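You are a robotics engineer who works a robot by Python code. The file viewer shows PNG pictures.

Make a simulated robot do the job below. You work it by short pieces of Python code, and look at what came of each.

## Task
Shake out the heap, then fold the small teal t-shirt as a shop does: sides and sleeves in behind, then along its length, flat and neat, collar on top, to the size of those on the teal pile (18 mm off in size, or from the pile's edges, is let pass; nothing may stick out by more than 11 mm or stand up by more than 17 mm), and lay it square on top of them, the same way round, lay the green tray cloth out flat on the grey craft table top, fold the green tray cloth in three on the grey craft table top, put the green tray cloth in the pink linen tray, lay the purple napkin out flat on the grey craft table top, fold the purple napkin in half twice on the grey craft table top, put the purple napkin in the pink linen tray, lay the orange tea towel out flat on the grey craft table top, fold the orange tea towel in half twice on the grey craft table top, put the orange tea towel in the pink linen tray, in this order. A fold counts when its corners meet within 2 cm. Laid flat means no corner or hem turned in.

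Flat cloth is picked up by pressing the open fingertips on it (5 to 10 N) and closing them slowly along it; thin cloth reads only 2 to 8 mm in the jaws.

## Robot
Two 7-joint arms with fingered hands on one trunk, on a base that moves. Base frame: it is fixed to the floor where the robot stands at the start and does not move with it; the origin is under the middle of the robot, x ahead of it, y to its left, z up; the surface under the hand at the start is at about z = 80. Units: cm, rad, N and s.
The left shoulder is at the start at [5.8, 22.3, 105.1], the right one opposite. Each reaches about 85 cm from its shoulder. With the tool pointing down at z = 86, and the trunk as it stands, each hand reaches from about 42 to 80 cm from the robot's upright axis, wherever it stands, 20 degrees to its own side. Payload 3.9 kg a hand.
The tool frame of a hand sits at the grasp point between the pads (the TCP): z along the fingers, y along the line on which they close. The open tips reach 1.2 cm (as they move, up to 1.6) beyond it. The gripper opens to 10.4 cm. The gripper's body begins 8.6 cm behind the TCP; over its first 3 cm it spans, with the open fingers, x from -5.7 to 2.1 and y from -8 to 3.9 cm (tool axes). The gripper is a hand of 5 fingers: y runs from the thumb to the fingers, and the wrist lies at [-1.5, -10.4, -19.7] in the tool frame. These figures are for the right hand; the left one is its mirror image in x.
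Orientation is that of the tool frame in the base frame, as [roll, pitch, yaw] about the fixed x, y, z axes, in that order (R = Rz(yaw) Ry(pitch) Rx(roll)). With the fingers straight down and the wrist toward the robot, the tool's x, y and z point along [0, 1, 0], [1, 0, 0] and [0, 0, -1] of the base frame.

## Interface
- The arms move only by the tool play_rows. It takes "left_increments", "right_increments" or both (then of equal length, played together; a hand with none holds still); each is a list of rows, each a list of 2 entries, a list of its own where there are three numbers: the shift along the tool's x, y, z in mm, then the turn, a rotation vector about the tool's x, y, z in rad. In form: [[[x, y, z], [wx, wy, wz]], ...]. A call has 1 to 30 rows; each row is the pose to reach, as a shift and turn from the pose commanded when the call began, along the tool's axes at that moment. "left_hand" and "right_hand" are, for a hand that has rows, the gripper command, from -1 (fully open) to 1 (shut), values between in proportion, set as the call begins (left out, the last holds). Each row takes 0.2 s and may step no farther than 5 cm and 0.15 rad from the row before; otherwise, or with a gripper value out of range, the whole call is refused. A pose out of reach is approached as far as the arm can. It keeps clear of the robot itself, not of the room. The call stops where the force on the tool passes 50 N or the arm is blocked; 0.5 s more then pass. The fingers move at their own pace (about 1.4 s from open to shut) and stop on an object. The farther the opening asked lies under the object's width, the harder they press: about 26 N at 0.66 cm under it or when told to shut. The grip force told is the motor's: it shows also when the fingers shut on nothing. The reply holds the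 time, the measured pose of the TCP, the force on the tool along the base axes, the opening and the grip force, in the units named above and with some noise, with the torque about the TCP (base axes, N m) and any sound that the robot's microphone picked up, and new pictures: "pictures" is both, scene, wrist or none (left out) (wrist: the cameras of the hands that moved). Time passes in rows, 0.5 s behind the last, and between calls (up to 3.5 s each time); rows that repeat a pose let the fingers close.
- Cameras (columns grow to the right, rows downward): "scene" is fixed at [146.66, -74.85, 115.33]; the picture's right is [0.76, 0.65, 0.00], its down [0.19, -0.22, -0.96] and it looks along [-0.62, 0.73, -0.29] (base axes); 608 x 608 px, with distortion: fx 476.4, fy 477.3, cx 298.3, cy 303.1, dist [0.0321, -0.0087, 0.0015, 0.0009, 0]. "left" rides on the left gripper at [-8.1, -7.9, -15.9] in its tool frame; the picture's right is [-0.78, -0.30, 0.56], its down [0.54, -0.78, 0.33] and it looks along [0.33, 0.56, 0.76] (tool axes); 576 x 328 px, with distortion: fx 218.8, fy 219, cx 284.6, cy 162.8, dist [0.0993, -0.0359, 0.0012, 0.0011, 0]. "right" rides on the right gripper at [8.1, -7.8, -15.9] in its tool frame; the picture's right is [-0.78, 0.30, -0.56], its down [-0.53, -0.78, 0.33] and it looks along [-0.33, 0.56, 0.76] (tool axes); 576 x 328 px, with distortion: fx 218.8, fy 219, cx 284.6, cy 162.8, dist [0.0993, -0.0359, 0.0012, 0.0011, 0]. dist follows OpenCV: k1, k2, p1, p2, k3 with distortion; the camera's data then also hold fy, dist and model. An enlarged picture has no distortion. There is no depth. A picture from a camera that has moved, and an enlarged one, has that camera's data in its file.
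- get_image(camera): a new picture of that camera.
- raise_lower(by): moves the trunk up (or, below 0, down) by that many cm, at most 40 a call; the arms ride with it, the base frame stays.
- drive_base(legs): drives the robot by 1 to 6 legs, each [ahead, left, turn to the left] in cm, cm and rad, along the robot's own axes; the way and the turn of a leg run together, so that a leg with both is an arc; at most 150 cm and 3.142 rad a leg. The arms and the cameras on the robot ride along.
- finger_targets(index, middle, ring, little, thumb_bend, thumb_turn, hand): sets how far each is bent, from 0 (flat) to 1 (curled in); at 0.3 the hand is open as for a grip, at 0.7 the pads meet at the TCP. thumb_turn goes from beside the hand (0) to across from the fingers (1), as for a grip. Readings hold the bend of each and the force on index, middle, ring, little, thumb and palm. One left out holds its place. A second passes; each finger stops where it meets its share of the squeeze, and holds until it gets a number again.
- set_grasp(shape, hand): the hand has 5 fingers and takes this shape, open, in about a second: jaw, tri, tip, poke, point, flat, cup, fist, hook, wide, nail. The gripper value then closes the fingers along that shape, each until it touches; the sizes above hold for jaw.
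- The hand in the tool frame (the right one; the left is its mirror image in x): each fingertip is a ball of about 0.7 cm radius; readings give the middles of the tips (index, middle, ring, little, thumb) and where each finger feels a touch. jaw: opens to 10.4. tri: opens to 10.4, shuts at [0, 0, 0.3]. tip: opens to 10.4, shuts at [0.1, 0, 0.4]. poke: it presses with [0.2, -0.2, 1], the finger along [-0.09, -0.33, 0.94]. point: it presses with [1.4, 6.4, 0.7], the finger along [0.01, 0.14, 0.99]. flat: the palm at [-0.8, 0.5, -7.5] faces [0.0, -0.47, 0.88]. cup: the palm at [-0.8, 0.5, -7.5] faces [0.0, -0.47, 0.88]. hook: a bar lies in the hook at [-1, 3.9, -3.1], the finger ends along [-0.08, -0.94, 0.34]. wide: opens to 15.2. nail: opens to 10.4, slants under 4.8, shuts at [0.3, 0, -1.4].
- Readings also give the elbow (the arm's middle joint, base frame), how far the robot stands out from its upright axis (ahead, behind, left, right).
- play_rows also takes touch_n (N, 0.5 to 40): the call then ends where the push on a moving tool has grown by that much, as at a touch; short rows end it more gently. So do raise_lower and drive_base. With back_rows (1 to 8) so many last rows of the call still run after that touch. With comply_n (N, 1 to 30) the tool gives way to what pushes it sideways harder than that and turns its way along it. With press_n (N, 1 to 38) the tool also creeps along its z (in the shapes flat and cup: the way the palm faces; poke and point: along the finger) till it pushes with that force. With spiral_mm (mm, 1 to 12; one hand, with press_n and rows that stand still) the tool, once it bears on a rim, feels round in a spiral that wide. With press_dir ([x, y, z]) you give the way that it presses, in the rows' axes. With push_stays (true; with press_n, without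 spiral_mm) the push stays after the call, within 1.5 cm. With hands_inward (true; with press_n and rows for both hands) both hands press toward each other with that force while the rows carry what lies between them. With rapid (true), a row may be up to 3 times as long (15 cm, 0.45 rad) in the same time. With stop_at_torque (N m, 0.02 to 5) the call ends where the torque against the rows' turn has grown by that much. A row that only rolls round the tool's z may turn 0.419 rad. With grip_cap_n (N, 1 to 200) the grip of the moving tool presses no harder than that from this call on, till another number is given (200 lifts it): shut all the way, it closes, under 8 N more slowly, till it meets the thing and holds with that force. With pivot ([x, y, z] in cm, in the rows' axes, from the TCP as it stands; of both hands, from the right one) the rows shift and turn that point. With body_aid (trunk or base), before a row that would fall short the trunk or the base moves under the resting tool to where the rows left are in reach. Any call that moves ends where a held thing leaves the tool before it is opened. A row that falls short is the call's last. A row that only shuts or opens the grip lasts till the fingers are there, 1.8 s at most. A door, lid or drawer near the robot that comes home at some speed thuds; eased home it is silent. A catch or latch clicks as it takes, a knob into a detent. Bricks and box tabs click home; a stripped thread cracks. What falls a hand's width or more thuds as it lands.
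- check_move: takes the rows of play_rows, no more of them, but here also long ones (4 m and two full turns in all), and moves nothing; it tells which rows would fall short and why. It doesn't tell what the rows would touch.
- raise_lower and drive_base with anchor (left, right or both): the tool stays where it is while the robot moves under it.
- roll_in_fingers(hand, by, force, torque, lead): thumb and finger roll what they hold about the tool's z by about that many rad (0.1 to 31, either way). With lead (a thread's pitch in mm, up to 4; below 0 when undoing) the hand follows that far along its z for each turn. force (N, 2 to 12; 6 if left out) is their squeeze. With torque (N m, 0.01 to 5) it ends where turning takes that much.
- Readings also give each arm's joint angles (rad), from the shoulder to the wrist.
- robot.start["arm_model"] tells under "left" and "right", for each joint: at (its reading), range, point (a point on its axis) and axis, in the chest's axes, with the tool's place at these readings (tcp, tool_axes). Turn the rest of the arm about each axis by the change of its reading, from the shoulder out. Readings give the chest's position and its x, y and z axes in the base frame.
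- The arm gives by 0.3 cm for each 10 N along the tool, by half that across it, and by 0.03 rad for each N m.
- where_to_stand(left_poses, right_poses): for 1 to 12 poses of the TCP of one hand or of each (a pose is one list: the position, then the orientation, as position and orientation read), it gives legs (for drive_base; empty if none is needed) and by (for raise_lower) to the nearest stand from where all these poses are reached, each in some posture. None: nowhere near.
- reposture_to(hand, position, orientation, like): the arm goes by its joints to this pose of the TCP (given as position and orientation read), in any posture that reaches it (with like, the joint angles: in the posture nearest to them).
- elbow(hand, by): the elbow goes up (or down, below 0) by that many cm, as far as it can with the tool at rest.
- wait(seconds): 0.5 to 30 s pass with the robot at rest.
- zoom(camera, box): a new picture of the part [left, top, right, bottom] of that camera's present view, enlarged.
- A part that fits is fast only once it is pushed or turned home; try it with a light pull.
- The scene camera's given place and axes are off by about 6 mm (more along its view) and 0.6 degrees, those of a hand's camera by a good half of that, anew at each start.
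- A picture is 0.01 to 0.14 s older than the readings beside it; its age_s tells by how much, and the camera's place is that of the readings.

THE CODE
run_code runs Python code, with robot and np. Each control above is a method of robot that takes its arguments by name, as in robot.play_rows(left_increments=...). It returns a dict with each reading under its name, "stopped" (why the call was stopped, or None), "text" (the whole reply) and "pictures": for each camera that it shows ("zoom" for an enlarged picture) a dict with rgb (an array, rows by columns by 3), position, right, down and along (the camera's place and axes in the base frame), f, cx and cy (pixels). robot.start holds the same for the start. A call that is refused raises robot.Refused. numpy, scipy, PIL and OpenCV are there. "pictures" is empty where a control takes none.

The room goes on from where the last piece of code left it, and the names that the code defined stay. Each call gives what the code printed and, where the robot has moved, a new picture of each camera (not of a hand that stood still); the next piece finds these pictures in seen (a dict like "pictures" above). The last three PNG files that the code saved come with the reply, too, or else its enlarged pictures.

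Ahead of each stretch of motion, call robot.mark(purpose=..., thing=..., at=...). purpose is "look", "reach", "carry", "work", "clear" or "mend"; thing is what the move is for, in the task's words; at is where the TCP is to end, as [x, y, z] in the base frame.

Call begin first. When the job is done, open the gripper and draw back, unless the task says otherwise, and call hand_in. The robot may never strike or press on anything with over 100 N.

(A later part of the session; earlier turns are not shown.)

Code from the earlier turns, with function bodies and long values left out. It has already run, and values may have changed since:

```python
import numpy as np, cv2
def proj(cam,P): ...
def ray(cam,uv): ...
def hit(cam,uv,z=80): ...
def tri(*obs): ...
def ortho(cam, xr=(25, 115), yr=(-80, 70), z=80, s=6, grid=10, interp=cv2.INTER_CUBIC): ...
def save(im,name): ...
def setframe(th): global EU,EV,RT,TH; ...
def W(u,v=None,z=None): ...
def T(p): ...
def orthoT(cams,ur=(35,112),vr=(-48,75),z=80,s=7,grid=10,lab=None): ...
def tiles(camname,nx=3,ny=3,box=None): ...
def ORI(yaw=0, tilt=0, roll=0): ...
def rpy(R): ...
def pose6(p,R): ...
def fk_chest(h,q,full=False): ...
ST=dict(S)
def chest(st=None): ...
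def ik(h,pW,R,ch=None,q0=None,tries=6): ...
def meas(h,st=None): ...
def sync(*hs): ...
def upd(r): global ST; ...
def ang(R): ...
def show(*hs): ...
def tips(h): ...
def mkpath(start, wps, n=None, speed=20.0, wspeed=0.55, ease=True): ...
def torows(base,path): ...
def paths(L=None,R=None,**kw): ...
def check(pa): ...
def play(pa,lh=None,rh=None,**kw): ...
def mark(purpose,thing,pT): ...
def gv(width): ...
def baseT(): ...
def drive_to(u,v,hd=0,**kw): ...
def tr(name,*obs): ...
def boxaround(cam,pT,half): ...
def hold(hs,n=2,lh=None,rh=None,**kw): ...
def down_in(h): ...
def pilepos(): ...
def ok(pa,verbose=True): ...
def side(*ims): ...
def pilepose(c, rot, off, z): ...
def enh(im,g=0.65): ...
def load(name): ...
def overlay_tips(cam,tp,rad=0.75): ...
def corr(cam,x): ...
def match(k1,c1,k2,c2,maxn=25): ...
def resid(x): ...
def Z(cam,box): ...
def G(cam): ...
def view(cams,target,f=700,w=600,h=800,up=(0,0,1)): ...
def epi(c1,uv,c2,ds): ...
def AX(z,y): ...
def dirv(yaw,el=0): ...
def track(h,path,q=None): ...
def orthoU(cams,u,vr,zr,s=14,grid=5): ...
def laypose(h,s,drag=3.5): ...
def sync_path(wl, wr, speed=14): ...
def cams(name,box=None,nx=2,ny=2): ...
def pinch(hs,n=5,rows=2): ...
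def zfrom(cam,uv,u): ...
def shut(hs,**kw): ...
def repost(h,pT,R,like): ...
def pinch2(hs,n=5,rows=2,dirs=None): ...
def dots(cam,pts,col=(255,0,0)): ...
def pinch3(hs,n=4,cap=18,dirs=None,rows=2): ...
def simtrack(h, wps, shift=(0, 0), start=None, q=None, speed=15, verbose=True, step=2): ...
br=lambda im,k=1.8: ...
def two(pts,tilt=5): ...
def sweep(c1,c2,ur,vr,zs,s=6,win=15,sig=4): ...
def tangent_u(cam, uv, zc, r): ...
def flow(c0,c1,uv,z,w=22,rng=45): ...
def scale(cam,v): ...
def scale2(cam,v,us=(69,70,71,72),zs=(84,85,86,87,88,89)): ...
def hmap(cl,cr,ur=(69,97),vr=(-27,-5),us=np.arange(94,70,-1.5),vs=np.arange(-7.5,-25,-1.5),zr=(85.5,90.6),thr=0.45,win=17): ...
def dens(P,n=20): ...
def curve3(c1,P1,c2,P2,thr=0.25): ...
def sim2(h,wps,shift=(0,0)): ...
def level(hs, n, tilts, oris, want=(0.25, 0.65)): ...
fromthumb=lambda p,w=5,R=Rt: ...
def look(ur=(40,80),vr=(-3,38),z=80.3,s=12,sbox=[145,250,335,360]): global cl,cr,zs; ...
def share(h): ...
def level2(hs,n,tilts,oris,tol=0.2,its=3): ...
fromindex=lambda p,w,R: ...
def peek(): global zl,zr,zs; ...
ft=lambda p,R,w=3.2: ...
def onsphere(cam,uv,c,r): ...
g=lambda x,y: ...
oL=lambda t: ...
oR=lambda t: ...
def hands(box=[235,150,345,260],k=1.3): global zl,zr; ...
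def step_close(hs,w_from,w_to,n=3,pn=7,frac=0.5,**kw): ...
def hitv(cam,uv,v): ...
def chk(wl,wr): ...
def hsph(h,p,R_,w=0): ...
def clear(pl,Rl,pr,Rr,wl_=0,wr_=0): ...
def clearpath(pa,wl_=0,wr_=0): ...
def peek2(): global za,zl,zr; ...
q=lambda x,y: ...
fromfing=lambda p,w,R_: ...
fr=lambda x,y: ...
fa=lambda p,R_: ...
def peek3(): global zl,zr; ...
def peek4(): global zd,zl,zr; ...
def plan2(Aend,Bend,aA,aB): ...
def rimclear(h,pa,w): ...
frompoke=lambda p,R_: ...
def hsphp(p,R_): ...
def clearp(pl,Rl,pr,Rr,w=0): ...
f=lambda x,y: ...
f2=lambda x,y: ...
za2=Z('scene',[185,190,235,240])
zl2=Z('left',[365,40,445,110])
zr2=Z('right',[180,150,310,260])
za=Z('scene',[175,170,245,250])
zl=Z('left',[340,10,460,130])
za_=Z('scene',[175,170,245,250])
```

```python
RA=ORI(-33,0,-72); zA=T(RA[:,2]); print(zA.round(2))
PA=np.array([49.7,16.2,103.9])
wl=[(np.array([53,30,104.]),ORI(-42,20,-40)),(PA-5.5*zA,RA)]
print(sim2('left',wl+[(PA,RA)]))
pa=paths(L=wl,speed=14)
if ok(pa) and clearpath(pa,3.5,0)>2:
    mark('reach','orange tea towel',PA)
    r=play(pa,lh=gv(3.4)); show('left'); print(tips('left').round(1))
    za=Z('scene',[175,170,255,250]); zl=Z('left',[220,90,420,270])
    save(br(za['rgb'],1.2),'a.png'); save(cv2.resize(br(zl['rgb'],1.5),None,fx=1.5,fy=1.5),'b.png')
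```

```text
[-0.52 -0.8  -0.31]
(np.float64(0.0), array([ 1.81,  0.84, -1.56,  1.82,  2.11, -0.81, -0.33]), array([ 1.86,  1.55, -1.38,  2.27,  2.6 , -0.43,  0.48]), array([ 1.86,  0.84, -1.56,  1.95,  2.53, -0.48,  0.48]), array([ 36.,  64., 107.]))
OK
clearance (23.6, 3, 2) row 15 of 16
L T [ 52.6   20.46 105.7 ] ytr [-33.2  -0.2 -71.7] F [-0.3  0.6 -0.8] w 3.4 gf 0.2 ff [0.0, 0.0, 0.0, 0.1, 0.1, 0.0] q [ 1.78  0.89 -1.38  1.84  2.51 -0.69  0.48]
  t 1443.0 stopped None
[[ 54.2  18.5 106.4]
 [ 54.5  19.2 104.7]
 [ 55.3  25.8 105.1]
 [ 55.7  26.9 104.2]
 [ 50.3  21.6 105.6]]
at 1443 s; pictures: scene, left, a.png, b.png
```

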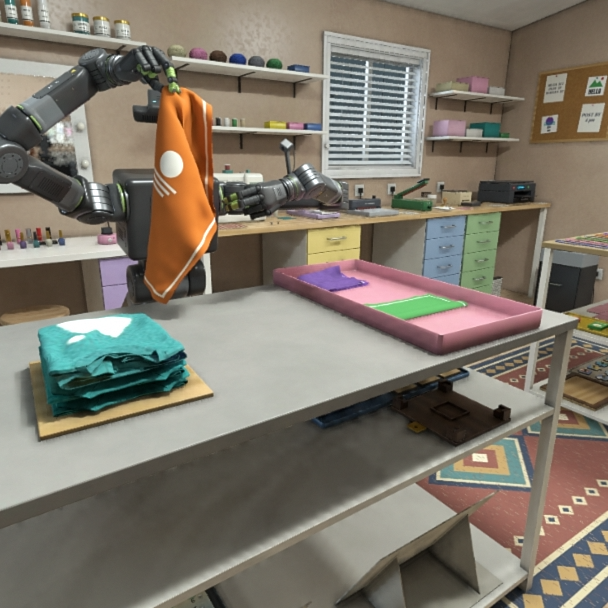

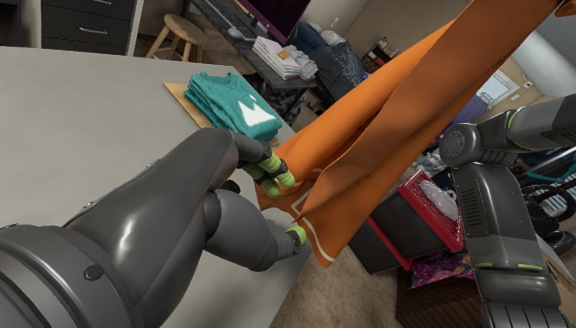

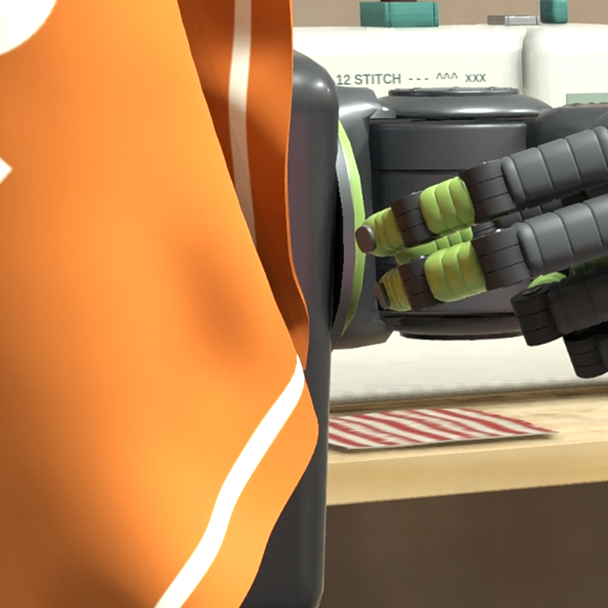

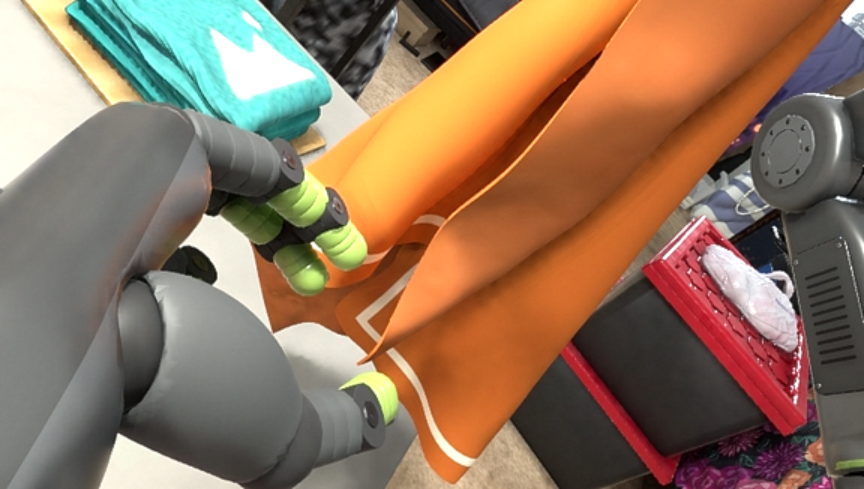

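```python
curve3(zl,[f(358,364),f(382,338),f(408,285),f(445,222),f(520,160)],za,[(295,420),(302,365),(309,325),(306,305),(290,250),(288,150),(293,0)],0.4)
for P in ((50.3,17.6,102.0),(50.6,17.4,104.1),(52.2,16.5,107.9),(47.5,13.5,103)): print(P,(np.ravel(proj(zl,W(np.array(P))))*1.5).round())
```

```text
(238.66666666666666, 242.66666666666666) [[50.8, 17.2, 102.1]]
(254.66666666666666, 225.33333333333334) [[51.0, 17.3, 104.0]]
(272.0, 190.0) [[51.8, 16.5, 105.9]]
(296.6666666666667, 148.0) [[52.7, 16.3, 108.7]]
(346.6666666666667, 106.66666666666667) [[52.6, 16.6, 112.2]]
(50.3, 17.6, 102.0) [361. 380.]
(50.6, 17.4, 104.1) [391. 346.]
(52.2, 16.5, 107.9) [438. 246.]
(47.5, 13.5, 103) [463. 369.]
at 1443 s; pictures: none, as the robot has not moved
```

```python
PA=np.array([50.2,16.1,104.0])
r=play(paths(L=[(PA-2.5*zA+[0.2,-0.1,0],RA),(PA,RA)],speed=6))
zl0=Z('left',[240,140,360,260])
r=hold(['left'],5,lh=1,grip_cap_n=10.5); show('left')
zl=Z('left',[240,140,360,260]); za=Z('scene',[185,180,245,240])
save(cv2.resize(np.vstack([br(zl0['rgb'],1.5),br(zl['rgb'],1.5)]),None,fx=1.3,fy=1.3),'b.png'); save(br(za['rgb'],1.2),'a.png')
```

```text
L T [ 50.2   16.05 103.98] ytr [-33.2  -0.2 -71.6] F [-0.4 -0.5 -0.1] w 0.0 gf 10.6 ff [0.1, 0.0, 0.1, 0.0, 0.0, 0.0] q [ 1.79  0.83 -1.45  1.94  2.41 -0.53  0.59]
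  t 1447.9 stopped None
at 1448 s; pictures: scene, left, b.png, a.png
```

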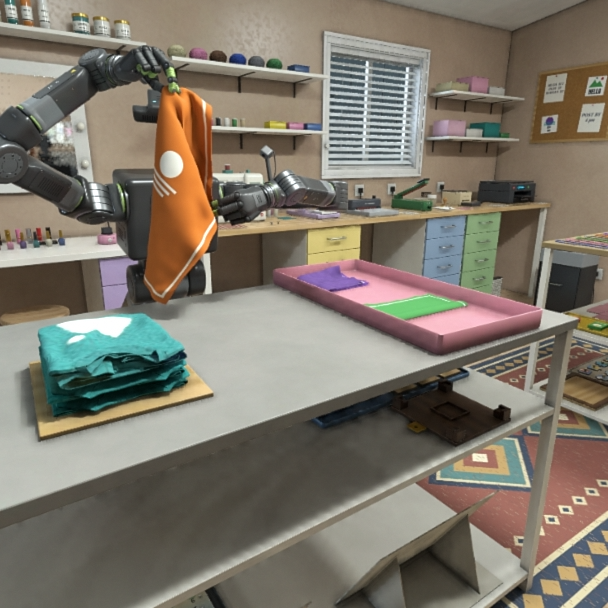

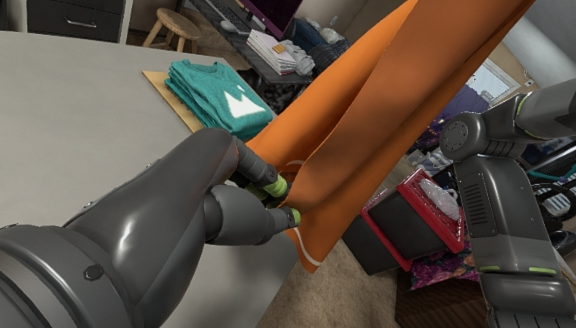

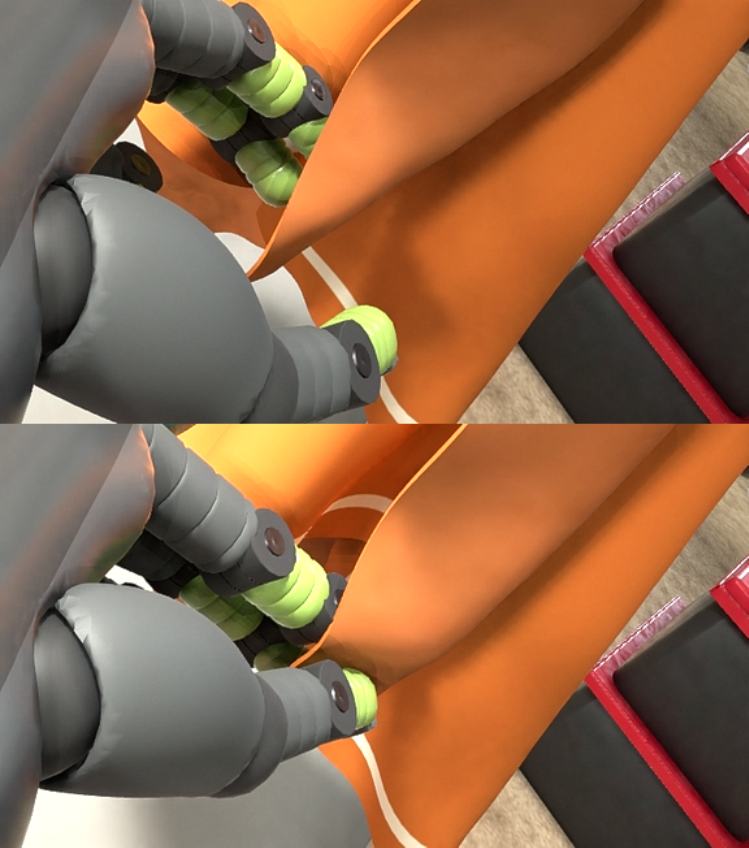

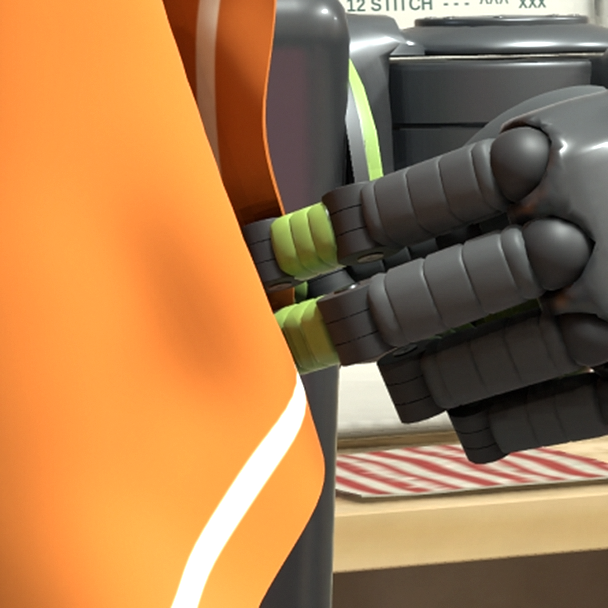

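```python
wl=[(np.array([52,22,114.]),ORI(-25,15,-52)),(np.array([54,24,127.]),ORI(-15,32,-30)),(np.array([54,21,135.]),ORI(-10,42,-15))]
wr=[(np.array([52.5,5,130.]),ORI(22,46,0)),(np.array([53,1,126.]),ORI(15,38,5)),(np.array([53.5,6,114.]),ORI(10,25,12))]
pa=sync_path(wl,wr,speed=14); print(sim2('left',wl)); print(sim2('right',wr))
print([round(np.linalg.norm(a[0]-b[0]),1) for a,b in zip(pa['left'],pa['right'])])
if ok(pa) and clearpath(pa,0,0)>2:
    mark('carry','orange tea towel',wl[-1][0])
    r=play(pa); show()
    save(br(Z('scene',[110,40,330,330])['rgb'],1.1),'a.png')
```

```text
(np.float64(0.0), array([ 1.83,  0.57, -1.62,  1.68,  1.48, -1.04,  0.6 ]), array([ 2.84,  0.96, -1.46,  1.97,  2.38, -0.53,  1.2 ]), array([ 2.84,  0.57, -1.62,  1.68,  1.48, -1.04,  1.2 ]), array([ 27.,  57., 129.]))
(np.float64(0.0), array([ 2.05,  0.81, -1.  ,  1.97,  1.21, -1.47,  0.83]), array([ 2.25,  0.97, -0.89,  2.17,  1.35, -1.38,  1.14]), array([ 2.05,  0.9 , -1.  ,  2.17,  1.29, -1.47,  1.14]), array([ 34., -28., 111.]))
[np.float64(26.3), np.float64(25.5), np.float64(24.8), np.float64(24.1), np.float64(23.5), np.float64(22.9), np.float64(22.5), np.float64(22.4), np.float64(22.7), np.float64(23.0), np.float64(23.1), np.float64(23.0), np.float64(23.2), np.float64(23.7), np.float64(24.6), np.float64(25.8)]
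OK
clearance (16.1, 21, 21) row 15 of 16
L T [ 54.06  20.95 135.07] ytr [-10.1  42.1 -14.7] F [-0.3 -0.8  0.4] w 0.0 gf 10.8 ff [0.1, 0.0, 0.0, 0.0, 0.0, 0.1] q [ 2.68  0.57 -1.4   1.68  1.37 -1.19  1.18]
R T [ 53.72   5.67 114.06] ytr [10.1 25.1 12.2] F [-0.  -0.2  0.4] w 0.0 gf 11.0 ff [0.0, 0.1, 0.1, 0.1, 0.2, 0.0] q [ 2.04  0.9  -0.99  2.17  1.28 -1.47  1.13]
  t 1452.9 stopped None
at 1453 s; pictures: scene, right, left, a.png
```

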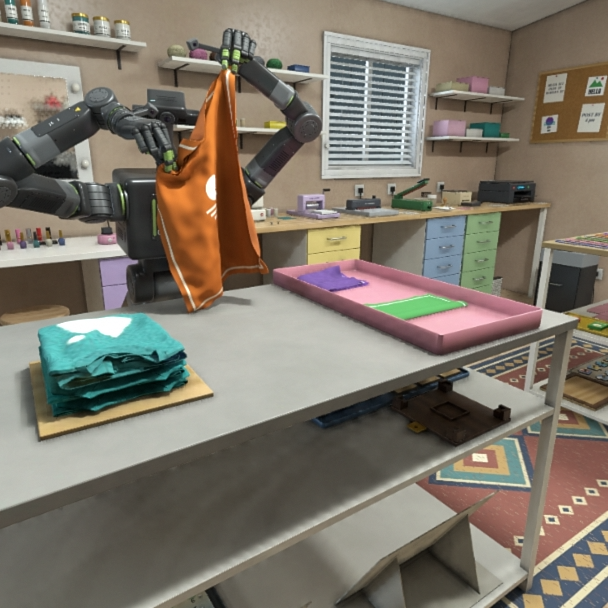

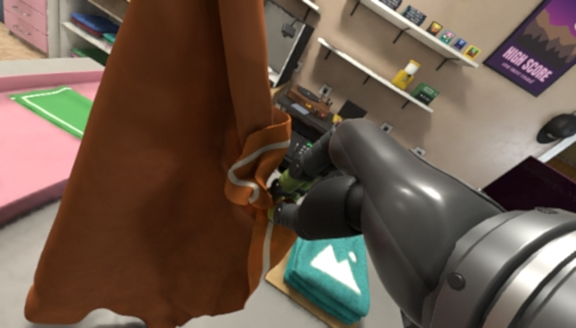

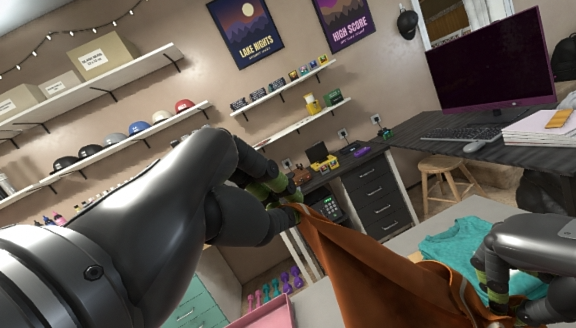

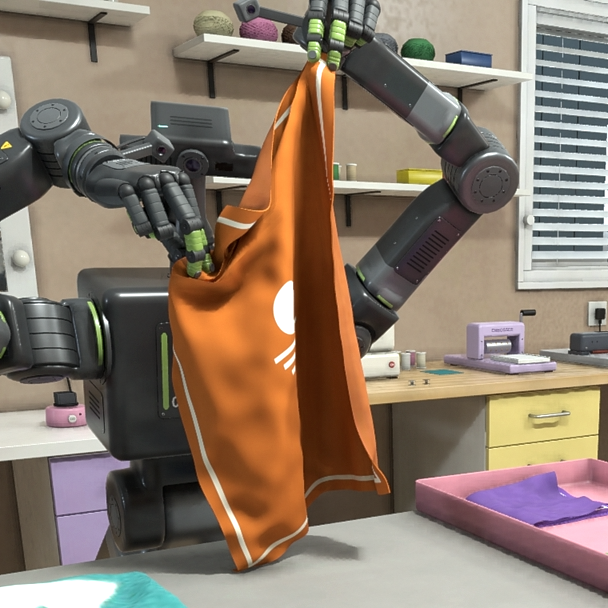

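```python
RB=ORI(20,0,65)
wr=[(np.array([53.5,4.5,116.]),ORI(10,22,16)),(np.array([52,-2,113.]),ORI(14,12,38)),(np.array([51,-1,105.]),RB)]
print(sim2('right',wr))
mark('clear','orange tea towel',wr[-1][0])
r=hold(['right'],2,rh=gv(4))
pa=paths(R=wr,speed=12)
if ok(pa):
    r=play(pa); upd(robot.wait(seconds=3)); show()
    za=Z('scene',[150,50,310,330]); save(br(za['rgb'],1.1),'a.png'); zr=G('right'); save(cv2.resize(br(zr['rgb'],1.3),None,fx=1.6,fy=1.6,interpolation=cv2.INTER_CUBIC),'b.png')
```

```text
(np.float64(0.0), array([ 1.35,  0.91, -0.96,  1.92,  1.37, -1.47,  0.5 ]), array([ 2.04,  1.34, -0.8 ,  2.1 ,  2.4 , -0.95,  1.09]), array([ 1.35,  1.34, -0.84,  1.92,  2.4 , -0.95,  0.5 ]), array([ 22., -35., 102.]))
OK
L T [ 54.    20.89 135.08] ytr [-10.1  42.  -14.8] F [ 0.5 -0.5  0.4] w 0.0 gf 11.0 ff [0.1, 0.0, 0.0, 0.1, 0.0, 0.1] q [ 2.68  0.57 -1.4   1.68  1.37 -1.19  1.17]
R T [ 51.15  -1.24 104.87] ytr [19.8  0.1 65.2] F [0.  0.5 0.4] w 3.92 gf 0.1 ff [0.0, 0.0, 0.0, 0.0, 0.0, 0.0] q [ 1.35  1.34 -0.83  1.92  2.4  -0.95  0.51]
  t 1461.0 stopped None
at 1461 s; pictures: scene, right, a.png, b.png
```

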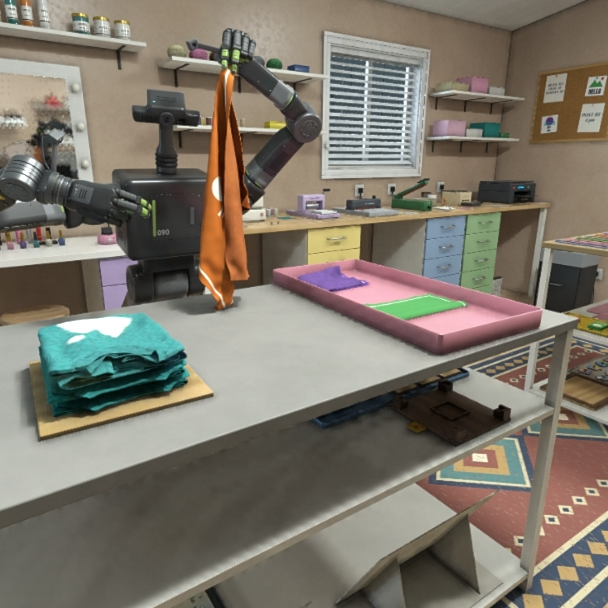

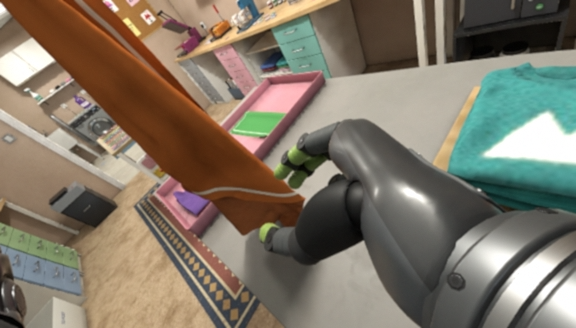

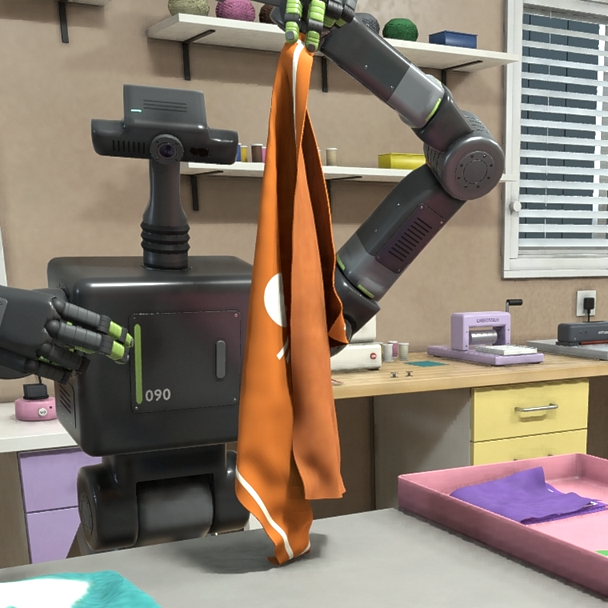

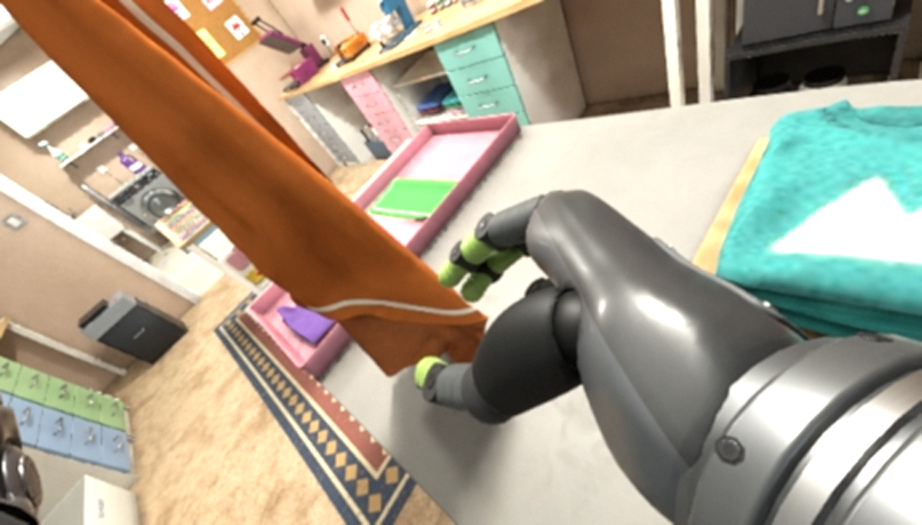

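```python
za=Z('scene',[225,160,275,220]); save(br(za['rgb'],1.4),'a.png')
zs=Z('scene',[150,50,310,330])
for u in (48,52,56): print(zfrom(zs,(343,345),u).round(1),zfrom(zs,(343,497),u).round(1),zfrom(zs,(305,498),u).round(1))
for P in ((58,24,134),(58,32,134),(60,30,132)):
    for y,t,ro in ((80,0,-45),(95,0,-45),(110,0,-45),(95,-15,-50),(110,-20,-50),(125,-25,-45)):
        mid=ORI((y-10)/2,21+t/2,(ro-15)/2)
        s=sim2('left',[((np.array(P)+[54,21,135])/2,mid),(np.array(P,float),ORI(y,t,ro))]); print(P,y,t,ro,s[0],s[3])
```

```text
[ 48.   27.8 103.3] [48.  27.3 84.6] [48.  22.1 85.2]
[ 52.   25.8 103.7] [52.  25.3 85.7] [52.  20.3 86.2]
[ 56.   23.7 104.1] [56.  23.3 86.8] [56.  18.5 87.3]
(58, 24, 134) 80 0 -45 0.0 [ 2.81  0.04 -1.7   1.02  1.49 -1.99  2.33]
(58, 24, 134) 95 0 -45 0.0 [ 2.92 -0.19 -2.11  0.75  1.79 -1.99  2.35]
(58, 24, 134) 110 0 -45 1.63 [ 2.94 -0.37 -2.55  0.61  2.12 -1.99  2.38]
(58, 24, 134) 95 -15 -50 0.0 [ 2.87 -0.04 -1.86  0.89  1.71 -1.99  2.66]
(58, 24, 134) 110 -20 -50 0.0 [ 2.93 -0.27 -2.34  0.61  2.11 -1.99  2.71]
(58, 24, 134) 125 -25 -45 2.31 [ 2.95 -0.32 -2.55  0.57  2.36 -1.99  2.87]
(58, 32, 134) 80 0 -45 0.0 [ 2.81  0.27 -1.68  1.21  1.44 -1.99  2.29]
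(58, 32, 134) 95 0 -45 0.0 [ 2.92  0.08 -2.01  1.04  1.65 -1.99  2.4 ]
(58, 32, 134) 110 0 -45 0.67 [ 2.95 -0.22 -2.52  0.71  2.02 -1.99  2.34]
(58, 32, 134) 95 -15 -50 0.0 [ 2.87  0.2  -1.82  1.11  1.63 -1.99  2.65]
(58, 32, 134) 110 -20 -50 0.0 [ 2.94  0.03 -2.11  0.93  1.86 -1.99  2.79]
(58, 32, 134) 125 -25 -45 0.99 [ 2.95 -0.17 -2.55  0.65  2.26 -1.99  2.79]
(60, 30, 132) 80 0 -45 0.0 [ 2.75  0.23 -1.67  1.2   1.41 -1.97  2.34]
(60, 30, 132) 95 0 -45 0.0 [ 2.85  0.04 -1.97  1.01  1.61 -1.99  2.44]
(60, 30, 132) 110 0 -45 0.0 [ 2.89 -0.24 -2.47  0.71  1.98 -1.99  2.41]
(60, 30, 132) 95 -15 -50 0.0 [ 2.79  0.16 -1.77  1.1   1.57 -1.99  2.69]
(60, 30, 132) 110 -20 -50 0.0 [ 2.87 -0.   -2.05  0.9   1.81 -1.99  2.84]
(60, 30, 132) 125 -25 -45 0.47 [ 2.9  -0.22 -2.55  0.62  2.28 -1.99  2.83]
at 1461 s; pictures: a.png
```

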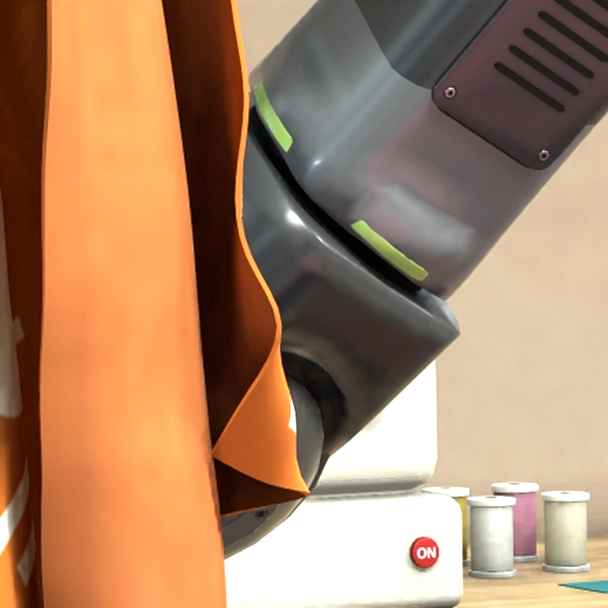

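```python
wl=[(np.array([56.5,23.5,134.5]),ORI(45,18,-32)),(np.array([59,26,133.5]),ORI(100,-15,-49))]
pa=paths(L=wl,speed=12,wspeed=0.5); print(sim2('left',wl),len(pa['left']))
if ok(pa):
    mark('carry','orange tea towel',wl[-1][0])
    r=play(pa); upd(robot.wait(seconds=2.5)); show()
    za=Z('scene',[170,50,330,330]); save(br(za['rgb'],1.1),'a.png'); zr=G('right'); save(cv2.resize(br(zr['rgb'],1.4),None,fx=1.6,fy=1.6,interpolation=cv2.INTER_CUBIC),'b.png')
```

```text
(np.float64(0.0), array([ 2.69, -0.05, -1.97,  0.84,  1.34, -1.99,  1.22]), array([ 2.87,  0.56, -1.41,  1.67,  1.76, -1.23,  2.66]), array([ 2.87, -0.05, -1.97,  0.84,  1.76, -1.99,  2.66]), array([ 28.,  37., 133.])) 25
OK
L T [ 59.15  25.93 133.38] ytr [ 99.8 -15.2 -49.1] F [0.2 1.  0.3] w 0.0 gf 10.3 ff [0.1, 0.1, 0.1, 0.1, 0.1, 0.1] q [ 2.85 -0.04 -1.91  0.86  1.71 -2.01  2.67]
R T [ 51.13  -1.23 104.87] ytr [19.8  0.1 65.2] F [-0.2  0.9 -0.6] w 3.92 gf 0.0 ff [0.0, 0.0, 0.0, 0.0, 0.0, 0.1] q [ 1.35  1.34 -0.84  1.92  2.4  -0.94  0.51]
  t 1469.5 stopped None
at 1470 s; pictures: scene, left, a.png, b.png
```

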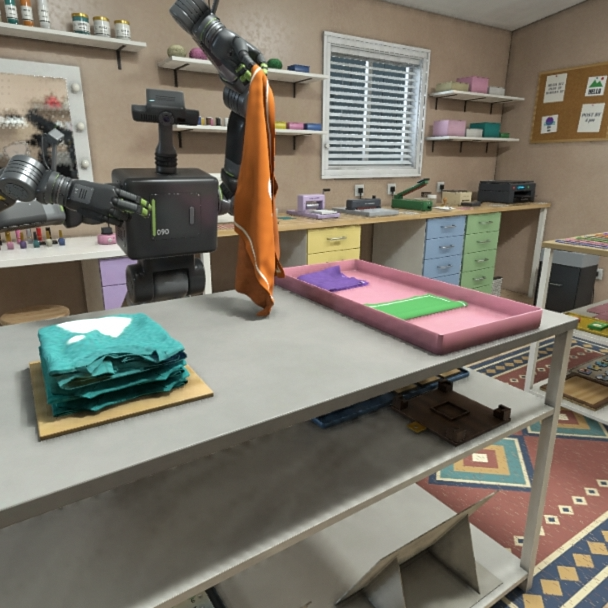

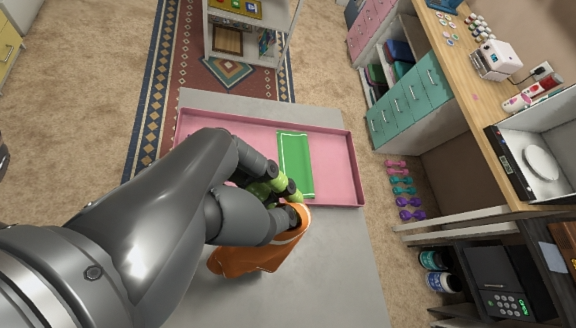

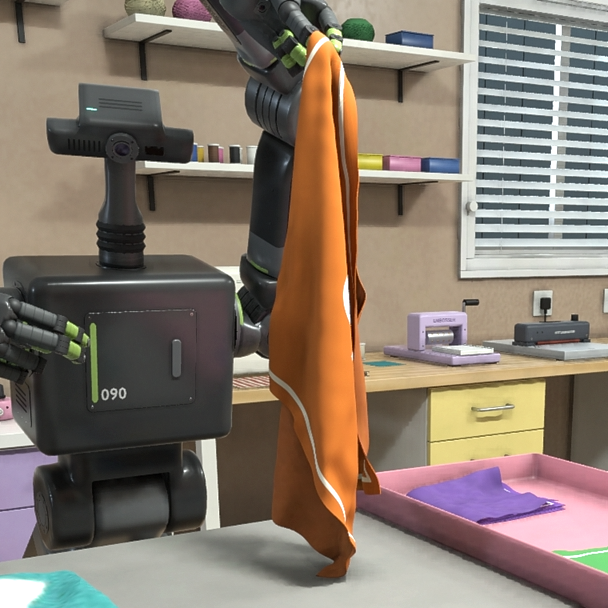

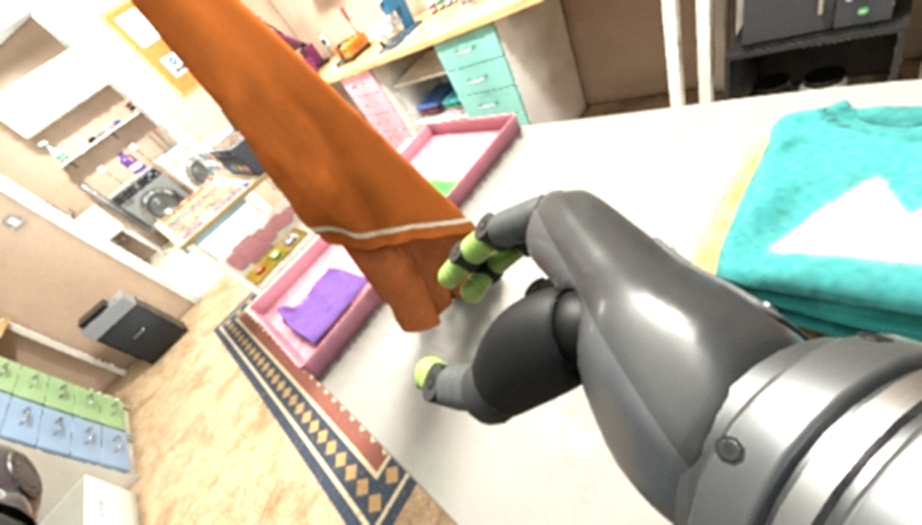

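```python
for P,o in (((56,22,148),(30,52,-30)),((55,22,150),(20,65,-20)),((54,22,153),(10,72,-15)),((52,22,155),(10,75,-15))):
    wl=[(np.array([57,24,141.]),ORI(65,20,-42)),(np.array(P,float),ORI(*o))]
    print(P,o,sim2('left',wl))
```

```text
(56, 22, 148) (30, 52, -30) (np.float64(0.0), array([ 2.87, -0.05, -1.94,  0.85,  1.17, -1.99,  1.39]), array([ 2.95,  0.24, -1.64,  1.24,  1.71, -1.38,  2.61]), array([ 2.95,  0.24, -1.64,  1.24,  1.17, -1.38,  1.39]), array([ 25.,  46., 134.]))
(55, 22, 150) (20, 65, -20) (np.float64(0.0), array([ 2.87, -0.05, -1.94,  0.85,  1.01, -1.99,  1.32]), array([ 2.95,  0.29, -1.63,  1.35,  1.71, -1.29,  2.61]), array([ 2.95,  0.29, -1.63,  1.35,  1.01, -1.29,  1.32]), array([ 25.,  48., 134.]))
(54, 22, 153) (10, 72, -15) (np.float64(0.0), array([ 2.87, -0.05, -1.94,  0.85,  0.95, -1.99,  1.27]), array([ 2.95,  0.34, -1.61,  1.37,  1.71, -1.15,  2.61]), array([ 2.94,  0.34, -1.61,  1.37,  0.95, -1.15,  1.27]), array([ 25.,  50., 133.]))
(52, 22, 155) (10, 75, -15) (np.float64(0.0), array([ 2.86, -0.05, -1.94,  0.85,  0.9 , -1.99,  1.23]), array([ 2.95,  0.34, -1.55,  1.36,  1.71, -1.17,  2.61]), array([ 2.95,  0.34, -1.55,  1.36,  0.9 , -1.17,  1.23]), array([ 25.,  50., 133.]))
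at 1470 s; pictures: none, as the robot has not moved
```

```python
wl=[(np.array([57,24,141.]),ORI(65,20,-42)),(np.array([54,22,153.]),ORI(22,66,-20))]
wr=[(np.array([51,1,101.]),ORI(22,0,74)),(np.array([51,6,96.5]),ORI(25,0,85))]
pa=sync_path(wl,wr,speed=12); print(sim2('right',wr))
if ok(pa):
    mark('reach','orange tea towel',wr[-1][0])
    r=play(pa); upd(robot.wait(seconds=3.5)); show(); print(T(ST['right_elbow']).round(1))
    za=Z('scene',[150,0,310,280]); save(br(za['rgb'],1.1),'a.png'); zr=G('right'); save(cv2.resize(br(zr['rgb'],1.4),None,fx=1.6,fy=1.6,interpolation=cv2.INTER_CUBIC),'b.png')
```

```text
(np.float64(0.0), array([ 0.99,  1.16, -0.86,  1.93,  2.46, -0.9 ,  0.16]), array([ 1.28,  1.33, -0.85,  1.93,  2.66, -0.72,  0.43]), array([ 0.99,  1.16, -0.86,  1.93,  2.66, -0.72,  0.16]), array([ 25., -33.,  95.]))
OK
L T [ 53.95  21.83 152.96] ytr [ 21.9  66.1 -19.9] F [-0.4  0.8 -0.2] w 0.0 gf 10.6 ff [0.1, 0.0, 0.0, 0.1, 0.1, 0.0] q [ 2.8   0.21 -1.31  1.23  0.78 -1.46  1.12]
R T [51.04  5.96 96.43] ytr [24.9  0.1 85.1] F [ 0.5 -0.   0. ] w 3.92 gf 0.1 ff [0.1, 0.1, 0.0, 0.0, 0.1, 0.0] q [ 0.87  1.11 -0.71  1.93  2.56 -0.75  0.24]
  t 1480.2 stopped None
[ 25.1 -32.4  93. ]
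at 1480 s; pictures: scene, right, left, a.png, b.png
```

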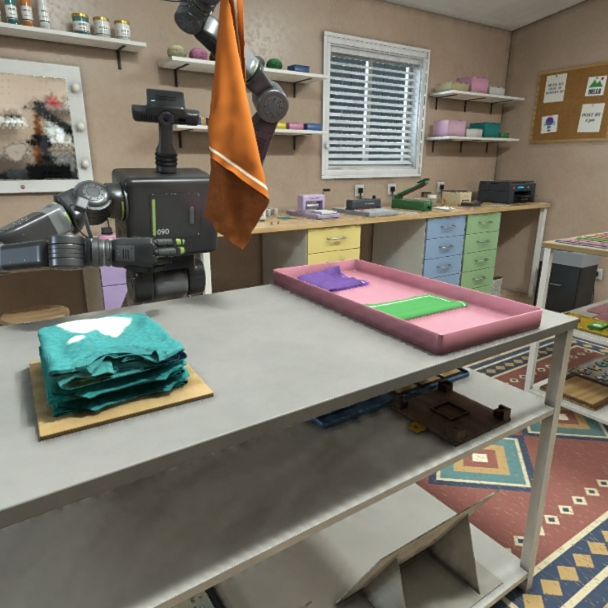

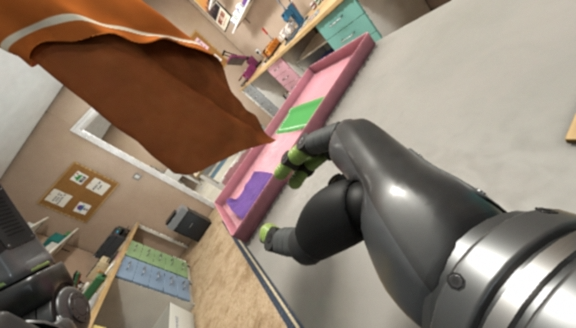

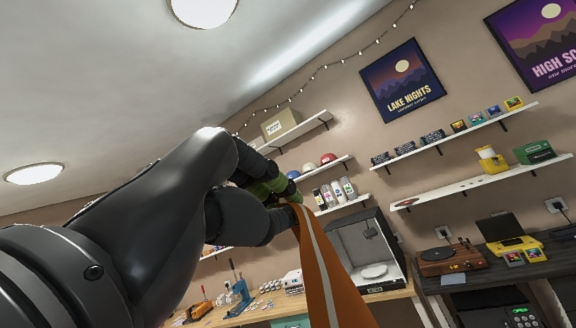

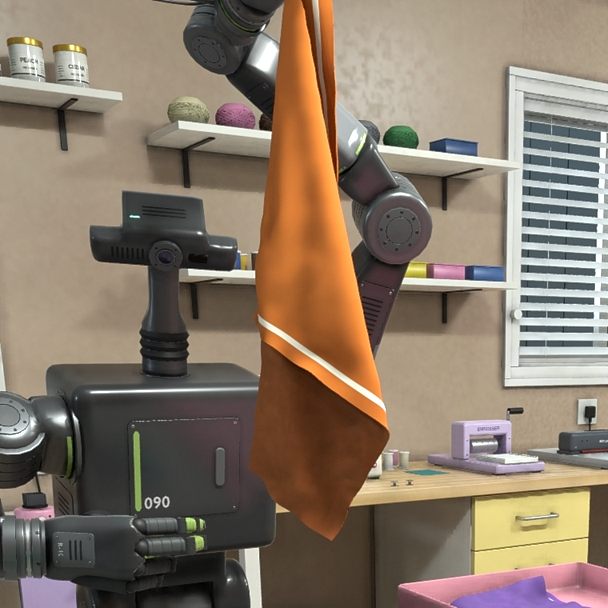

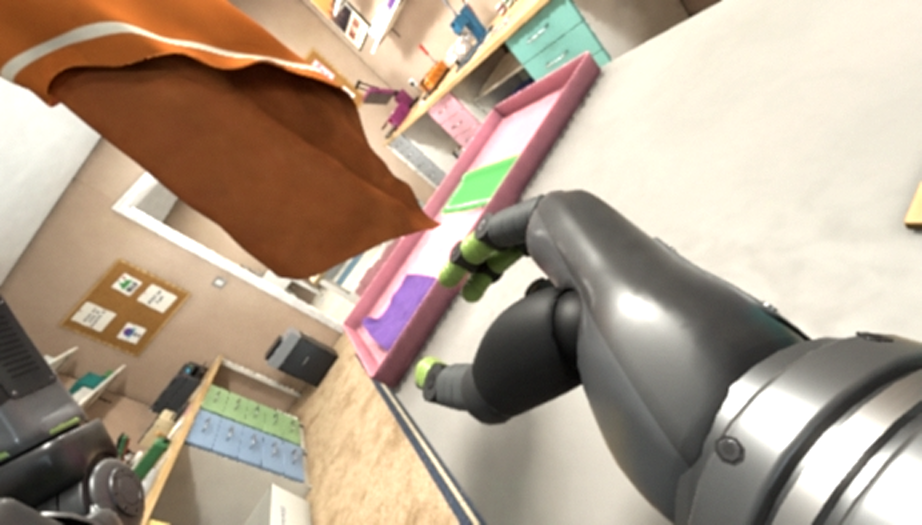

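```python
za=Z('scene',[195,170,285,260]); zr=Z('right',[120,30,300,200])
save(br(za['rgb'],1.3),'a.png'); save(cv2.resize(br(zr['rgb'],1.6),None,fx=1.5,fy=1.5),'b.png')
```

```text
at 1480 s; pictures: a.png, b.png
```

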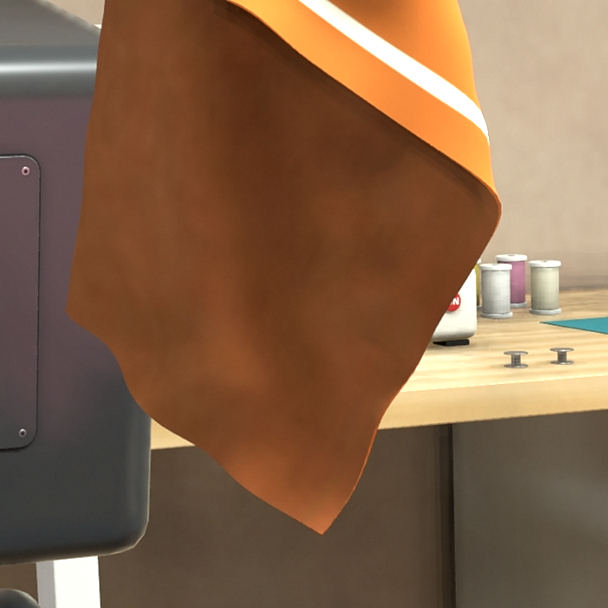

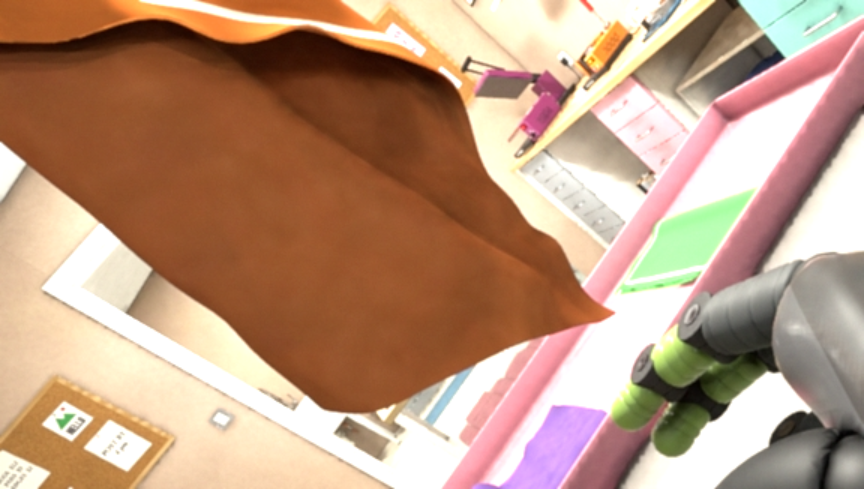

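```python
C2=tr('C2',(zr,f(612,313)),(za,(323,534)))
curve3(za,[(270,505),(220,467),(180,437),(140,405),(112,352),(68,315)],zr,[f(612,313),f(550,335),f(480,362),f(420,392),f(370,412),f(325,408),f(280,365),f(220,315)],0.5)
curve3(za,[(355,485),(378,425),(415,365),(450,295),(498,210)],zr,[f(612,313),f(580,285),f(555,240),f(520,212),f(480,165),f(462,100),f(440,75)],0.5)
```

```text
C2 [59.26 20.47 95.3 ] [0.06 0.06]
(270, 505) [[58.2, 18.9, 96.3]]
(220, 467) [[56.7, 17.7, 97.5]]
(180, 437) [[55.5, 16.8, 98.5]]
(140, 405) [[54.2, 15.9, 99.5]]
(112, 352) [[51.4, 16.1, 101.1]]
(68, 315) [[49.6, 15.2, 102.3]]
(355, 485) [[59.6, 21.6, 96.9]]
(378, 425) [[60.6, 22.1, 99.1]]
(415, 365) [[61.2, 23.2, 101.2]]
(450, 295) [[61.8, 24.3, 103.7]]
(498, 210) [[63.8, 25.2, 106.6]]
at 1480 s; pictures: none, as the robot has not moved
```

```python
RB=ORI(-32,0,112); zB=T(RB[:,2]); PB=np.array([58.8,20.05,97.5]); print(zB.round(2))
wr=[(np.array([54,11,94.]),ORI(-5,0,100)),(PB-4.5*zB+[0,0,-1],RB)]
print(sim2('right',wr+[(PB,RB)]))
pa=paths(R=wr,speed=12)
S,r_=hsph('right',wr[-1][0],RB,4); print('minz',(S[:,2]-r_).min().round(1))
if ok(pa) and ok(paths(R=wr+[(PB,RB)])):
    mark('reach','orange tea towel',PB)
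    r=play(pa,rh=gv(3.8)); show('right'); print(T(ST['right_elbow']).round(1))
    za=Z('scene',[195,190,275,270]); zr=Z('right',[180,100,360,270])
    save(br(za['rgb'],1.3),'a.png'); save(cv2.resize(br(zr['rgb'],1.6),None,fx=1.5,fy=1.5),'b.png')
```

```text
[0.49 0.79 0.37]
(np.float64(0.0), array([ 0.45,  0.33, -0.84,  1.95,  2.19, -0.67, -0.19]), array([ 0.83,  1.11, -0.67,  2.23,  2.57,  0.72,  0.23]), array([ 0.58,  0.33, -0.84,  2.11,  2.28,  0.72, -0.19]), array([ 27., -13.,  76.]))
minz 81.0
OK
OK
R T [56.83 16.49 94.84] ytr [-32.1  -0.2 112.1] F [-0.5  0.3  0. ] w 3.8 gf 0.1 ff [0.0, 0.0, 0.0, 0.1, 0.0, 0.0] q [ 0.5   0.48 -0.86  2.18  2.15  0.71 -0.  ]
  t 1483.0 stopped None
[ 23.8 -17.7  76.1]
at 1483 s; pictures: scene, right, a.png, b.png
```

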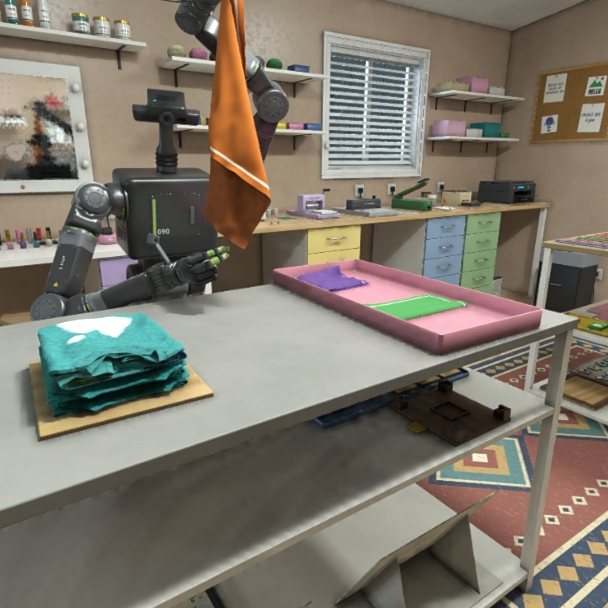

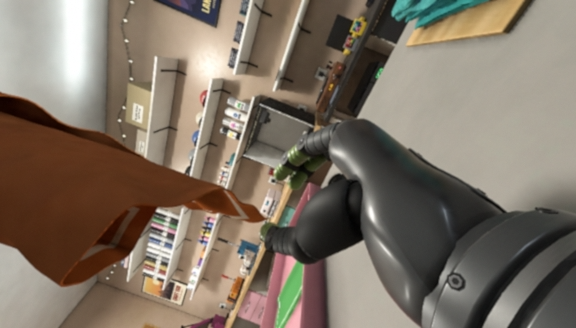

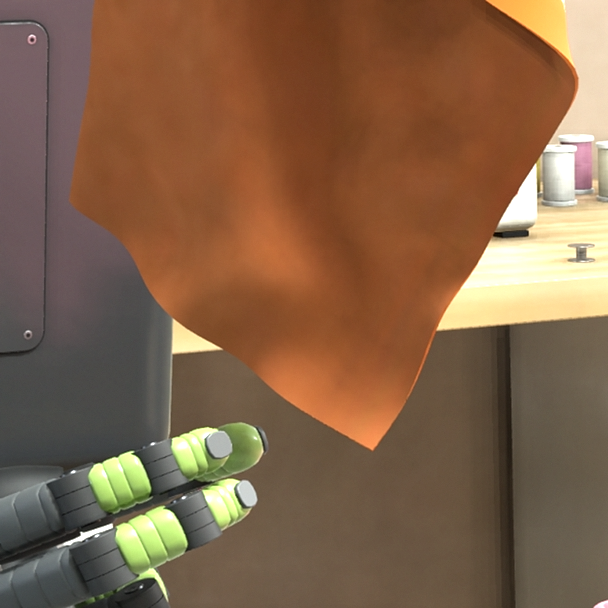

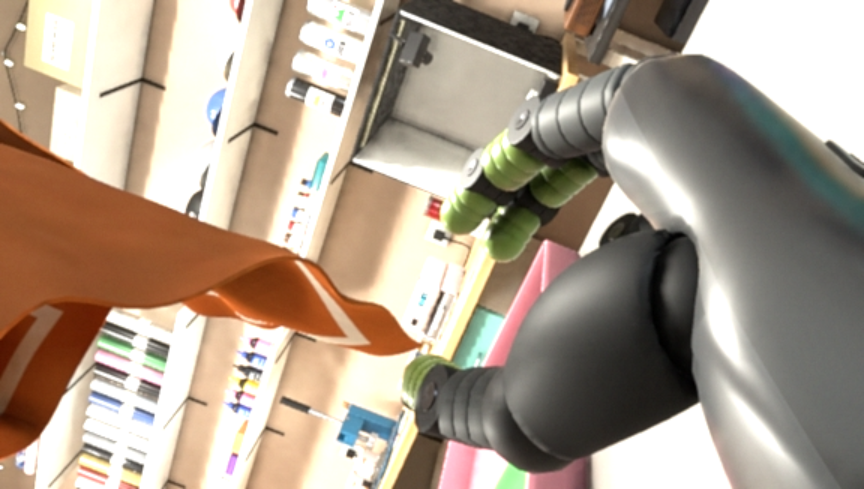

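```python
import inspect
show()
cs=G('scene'); cr=G('right'); cl=G('left')
zs=Z('scene',[100,80,380,360])
def pj(cam,pT): 
    return np.round(proj(cam,W(pT)),1)
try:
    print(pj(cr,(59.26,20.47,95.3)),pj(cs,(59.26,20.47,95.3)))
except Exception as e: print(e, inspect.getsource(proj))
save(side(cr['rgb'],cl['rgb']),'a.png'); save(zs['rgb'],'b.png'); save(cs['rgb'],'c.png')
```

```text
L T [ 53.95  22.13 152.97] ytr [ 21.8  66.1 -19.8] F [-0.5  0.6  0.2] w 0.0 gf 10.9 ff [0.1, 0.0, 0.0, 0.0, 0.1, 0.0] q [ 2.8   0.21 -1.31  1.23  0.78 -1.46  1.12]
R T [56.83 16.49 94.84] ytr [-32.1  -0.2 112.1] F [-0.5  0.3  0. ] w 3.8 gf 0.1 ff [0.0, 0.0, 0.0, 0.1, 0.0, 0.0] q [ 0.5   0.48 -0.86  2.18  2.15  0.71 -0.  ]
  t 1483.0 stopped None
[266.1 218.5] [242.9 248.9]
at 1483 s; pictures: a.png, b.png, c.png
```

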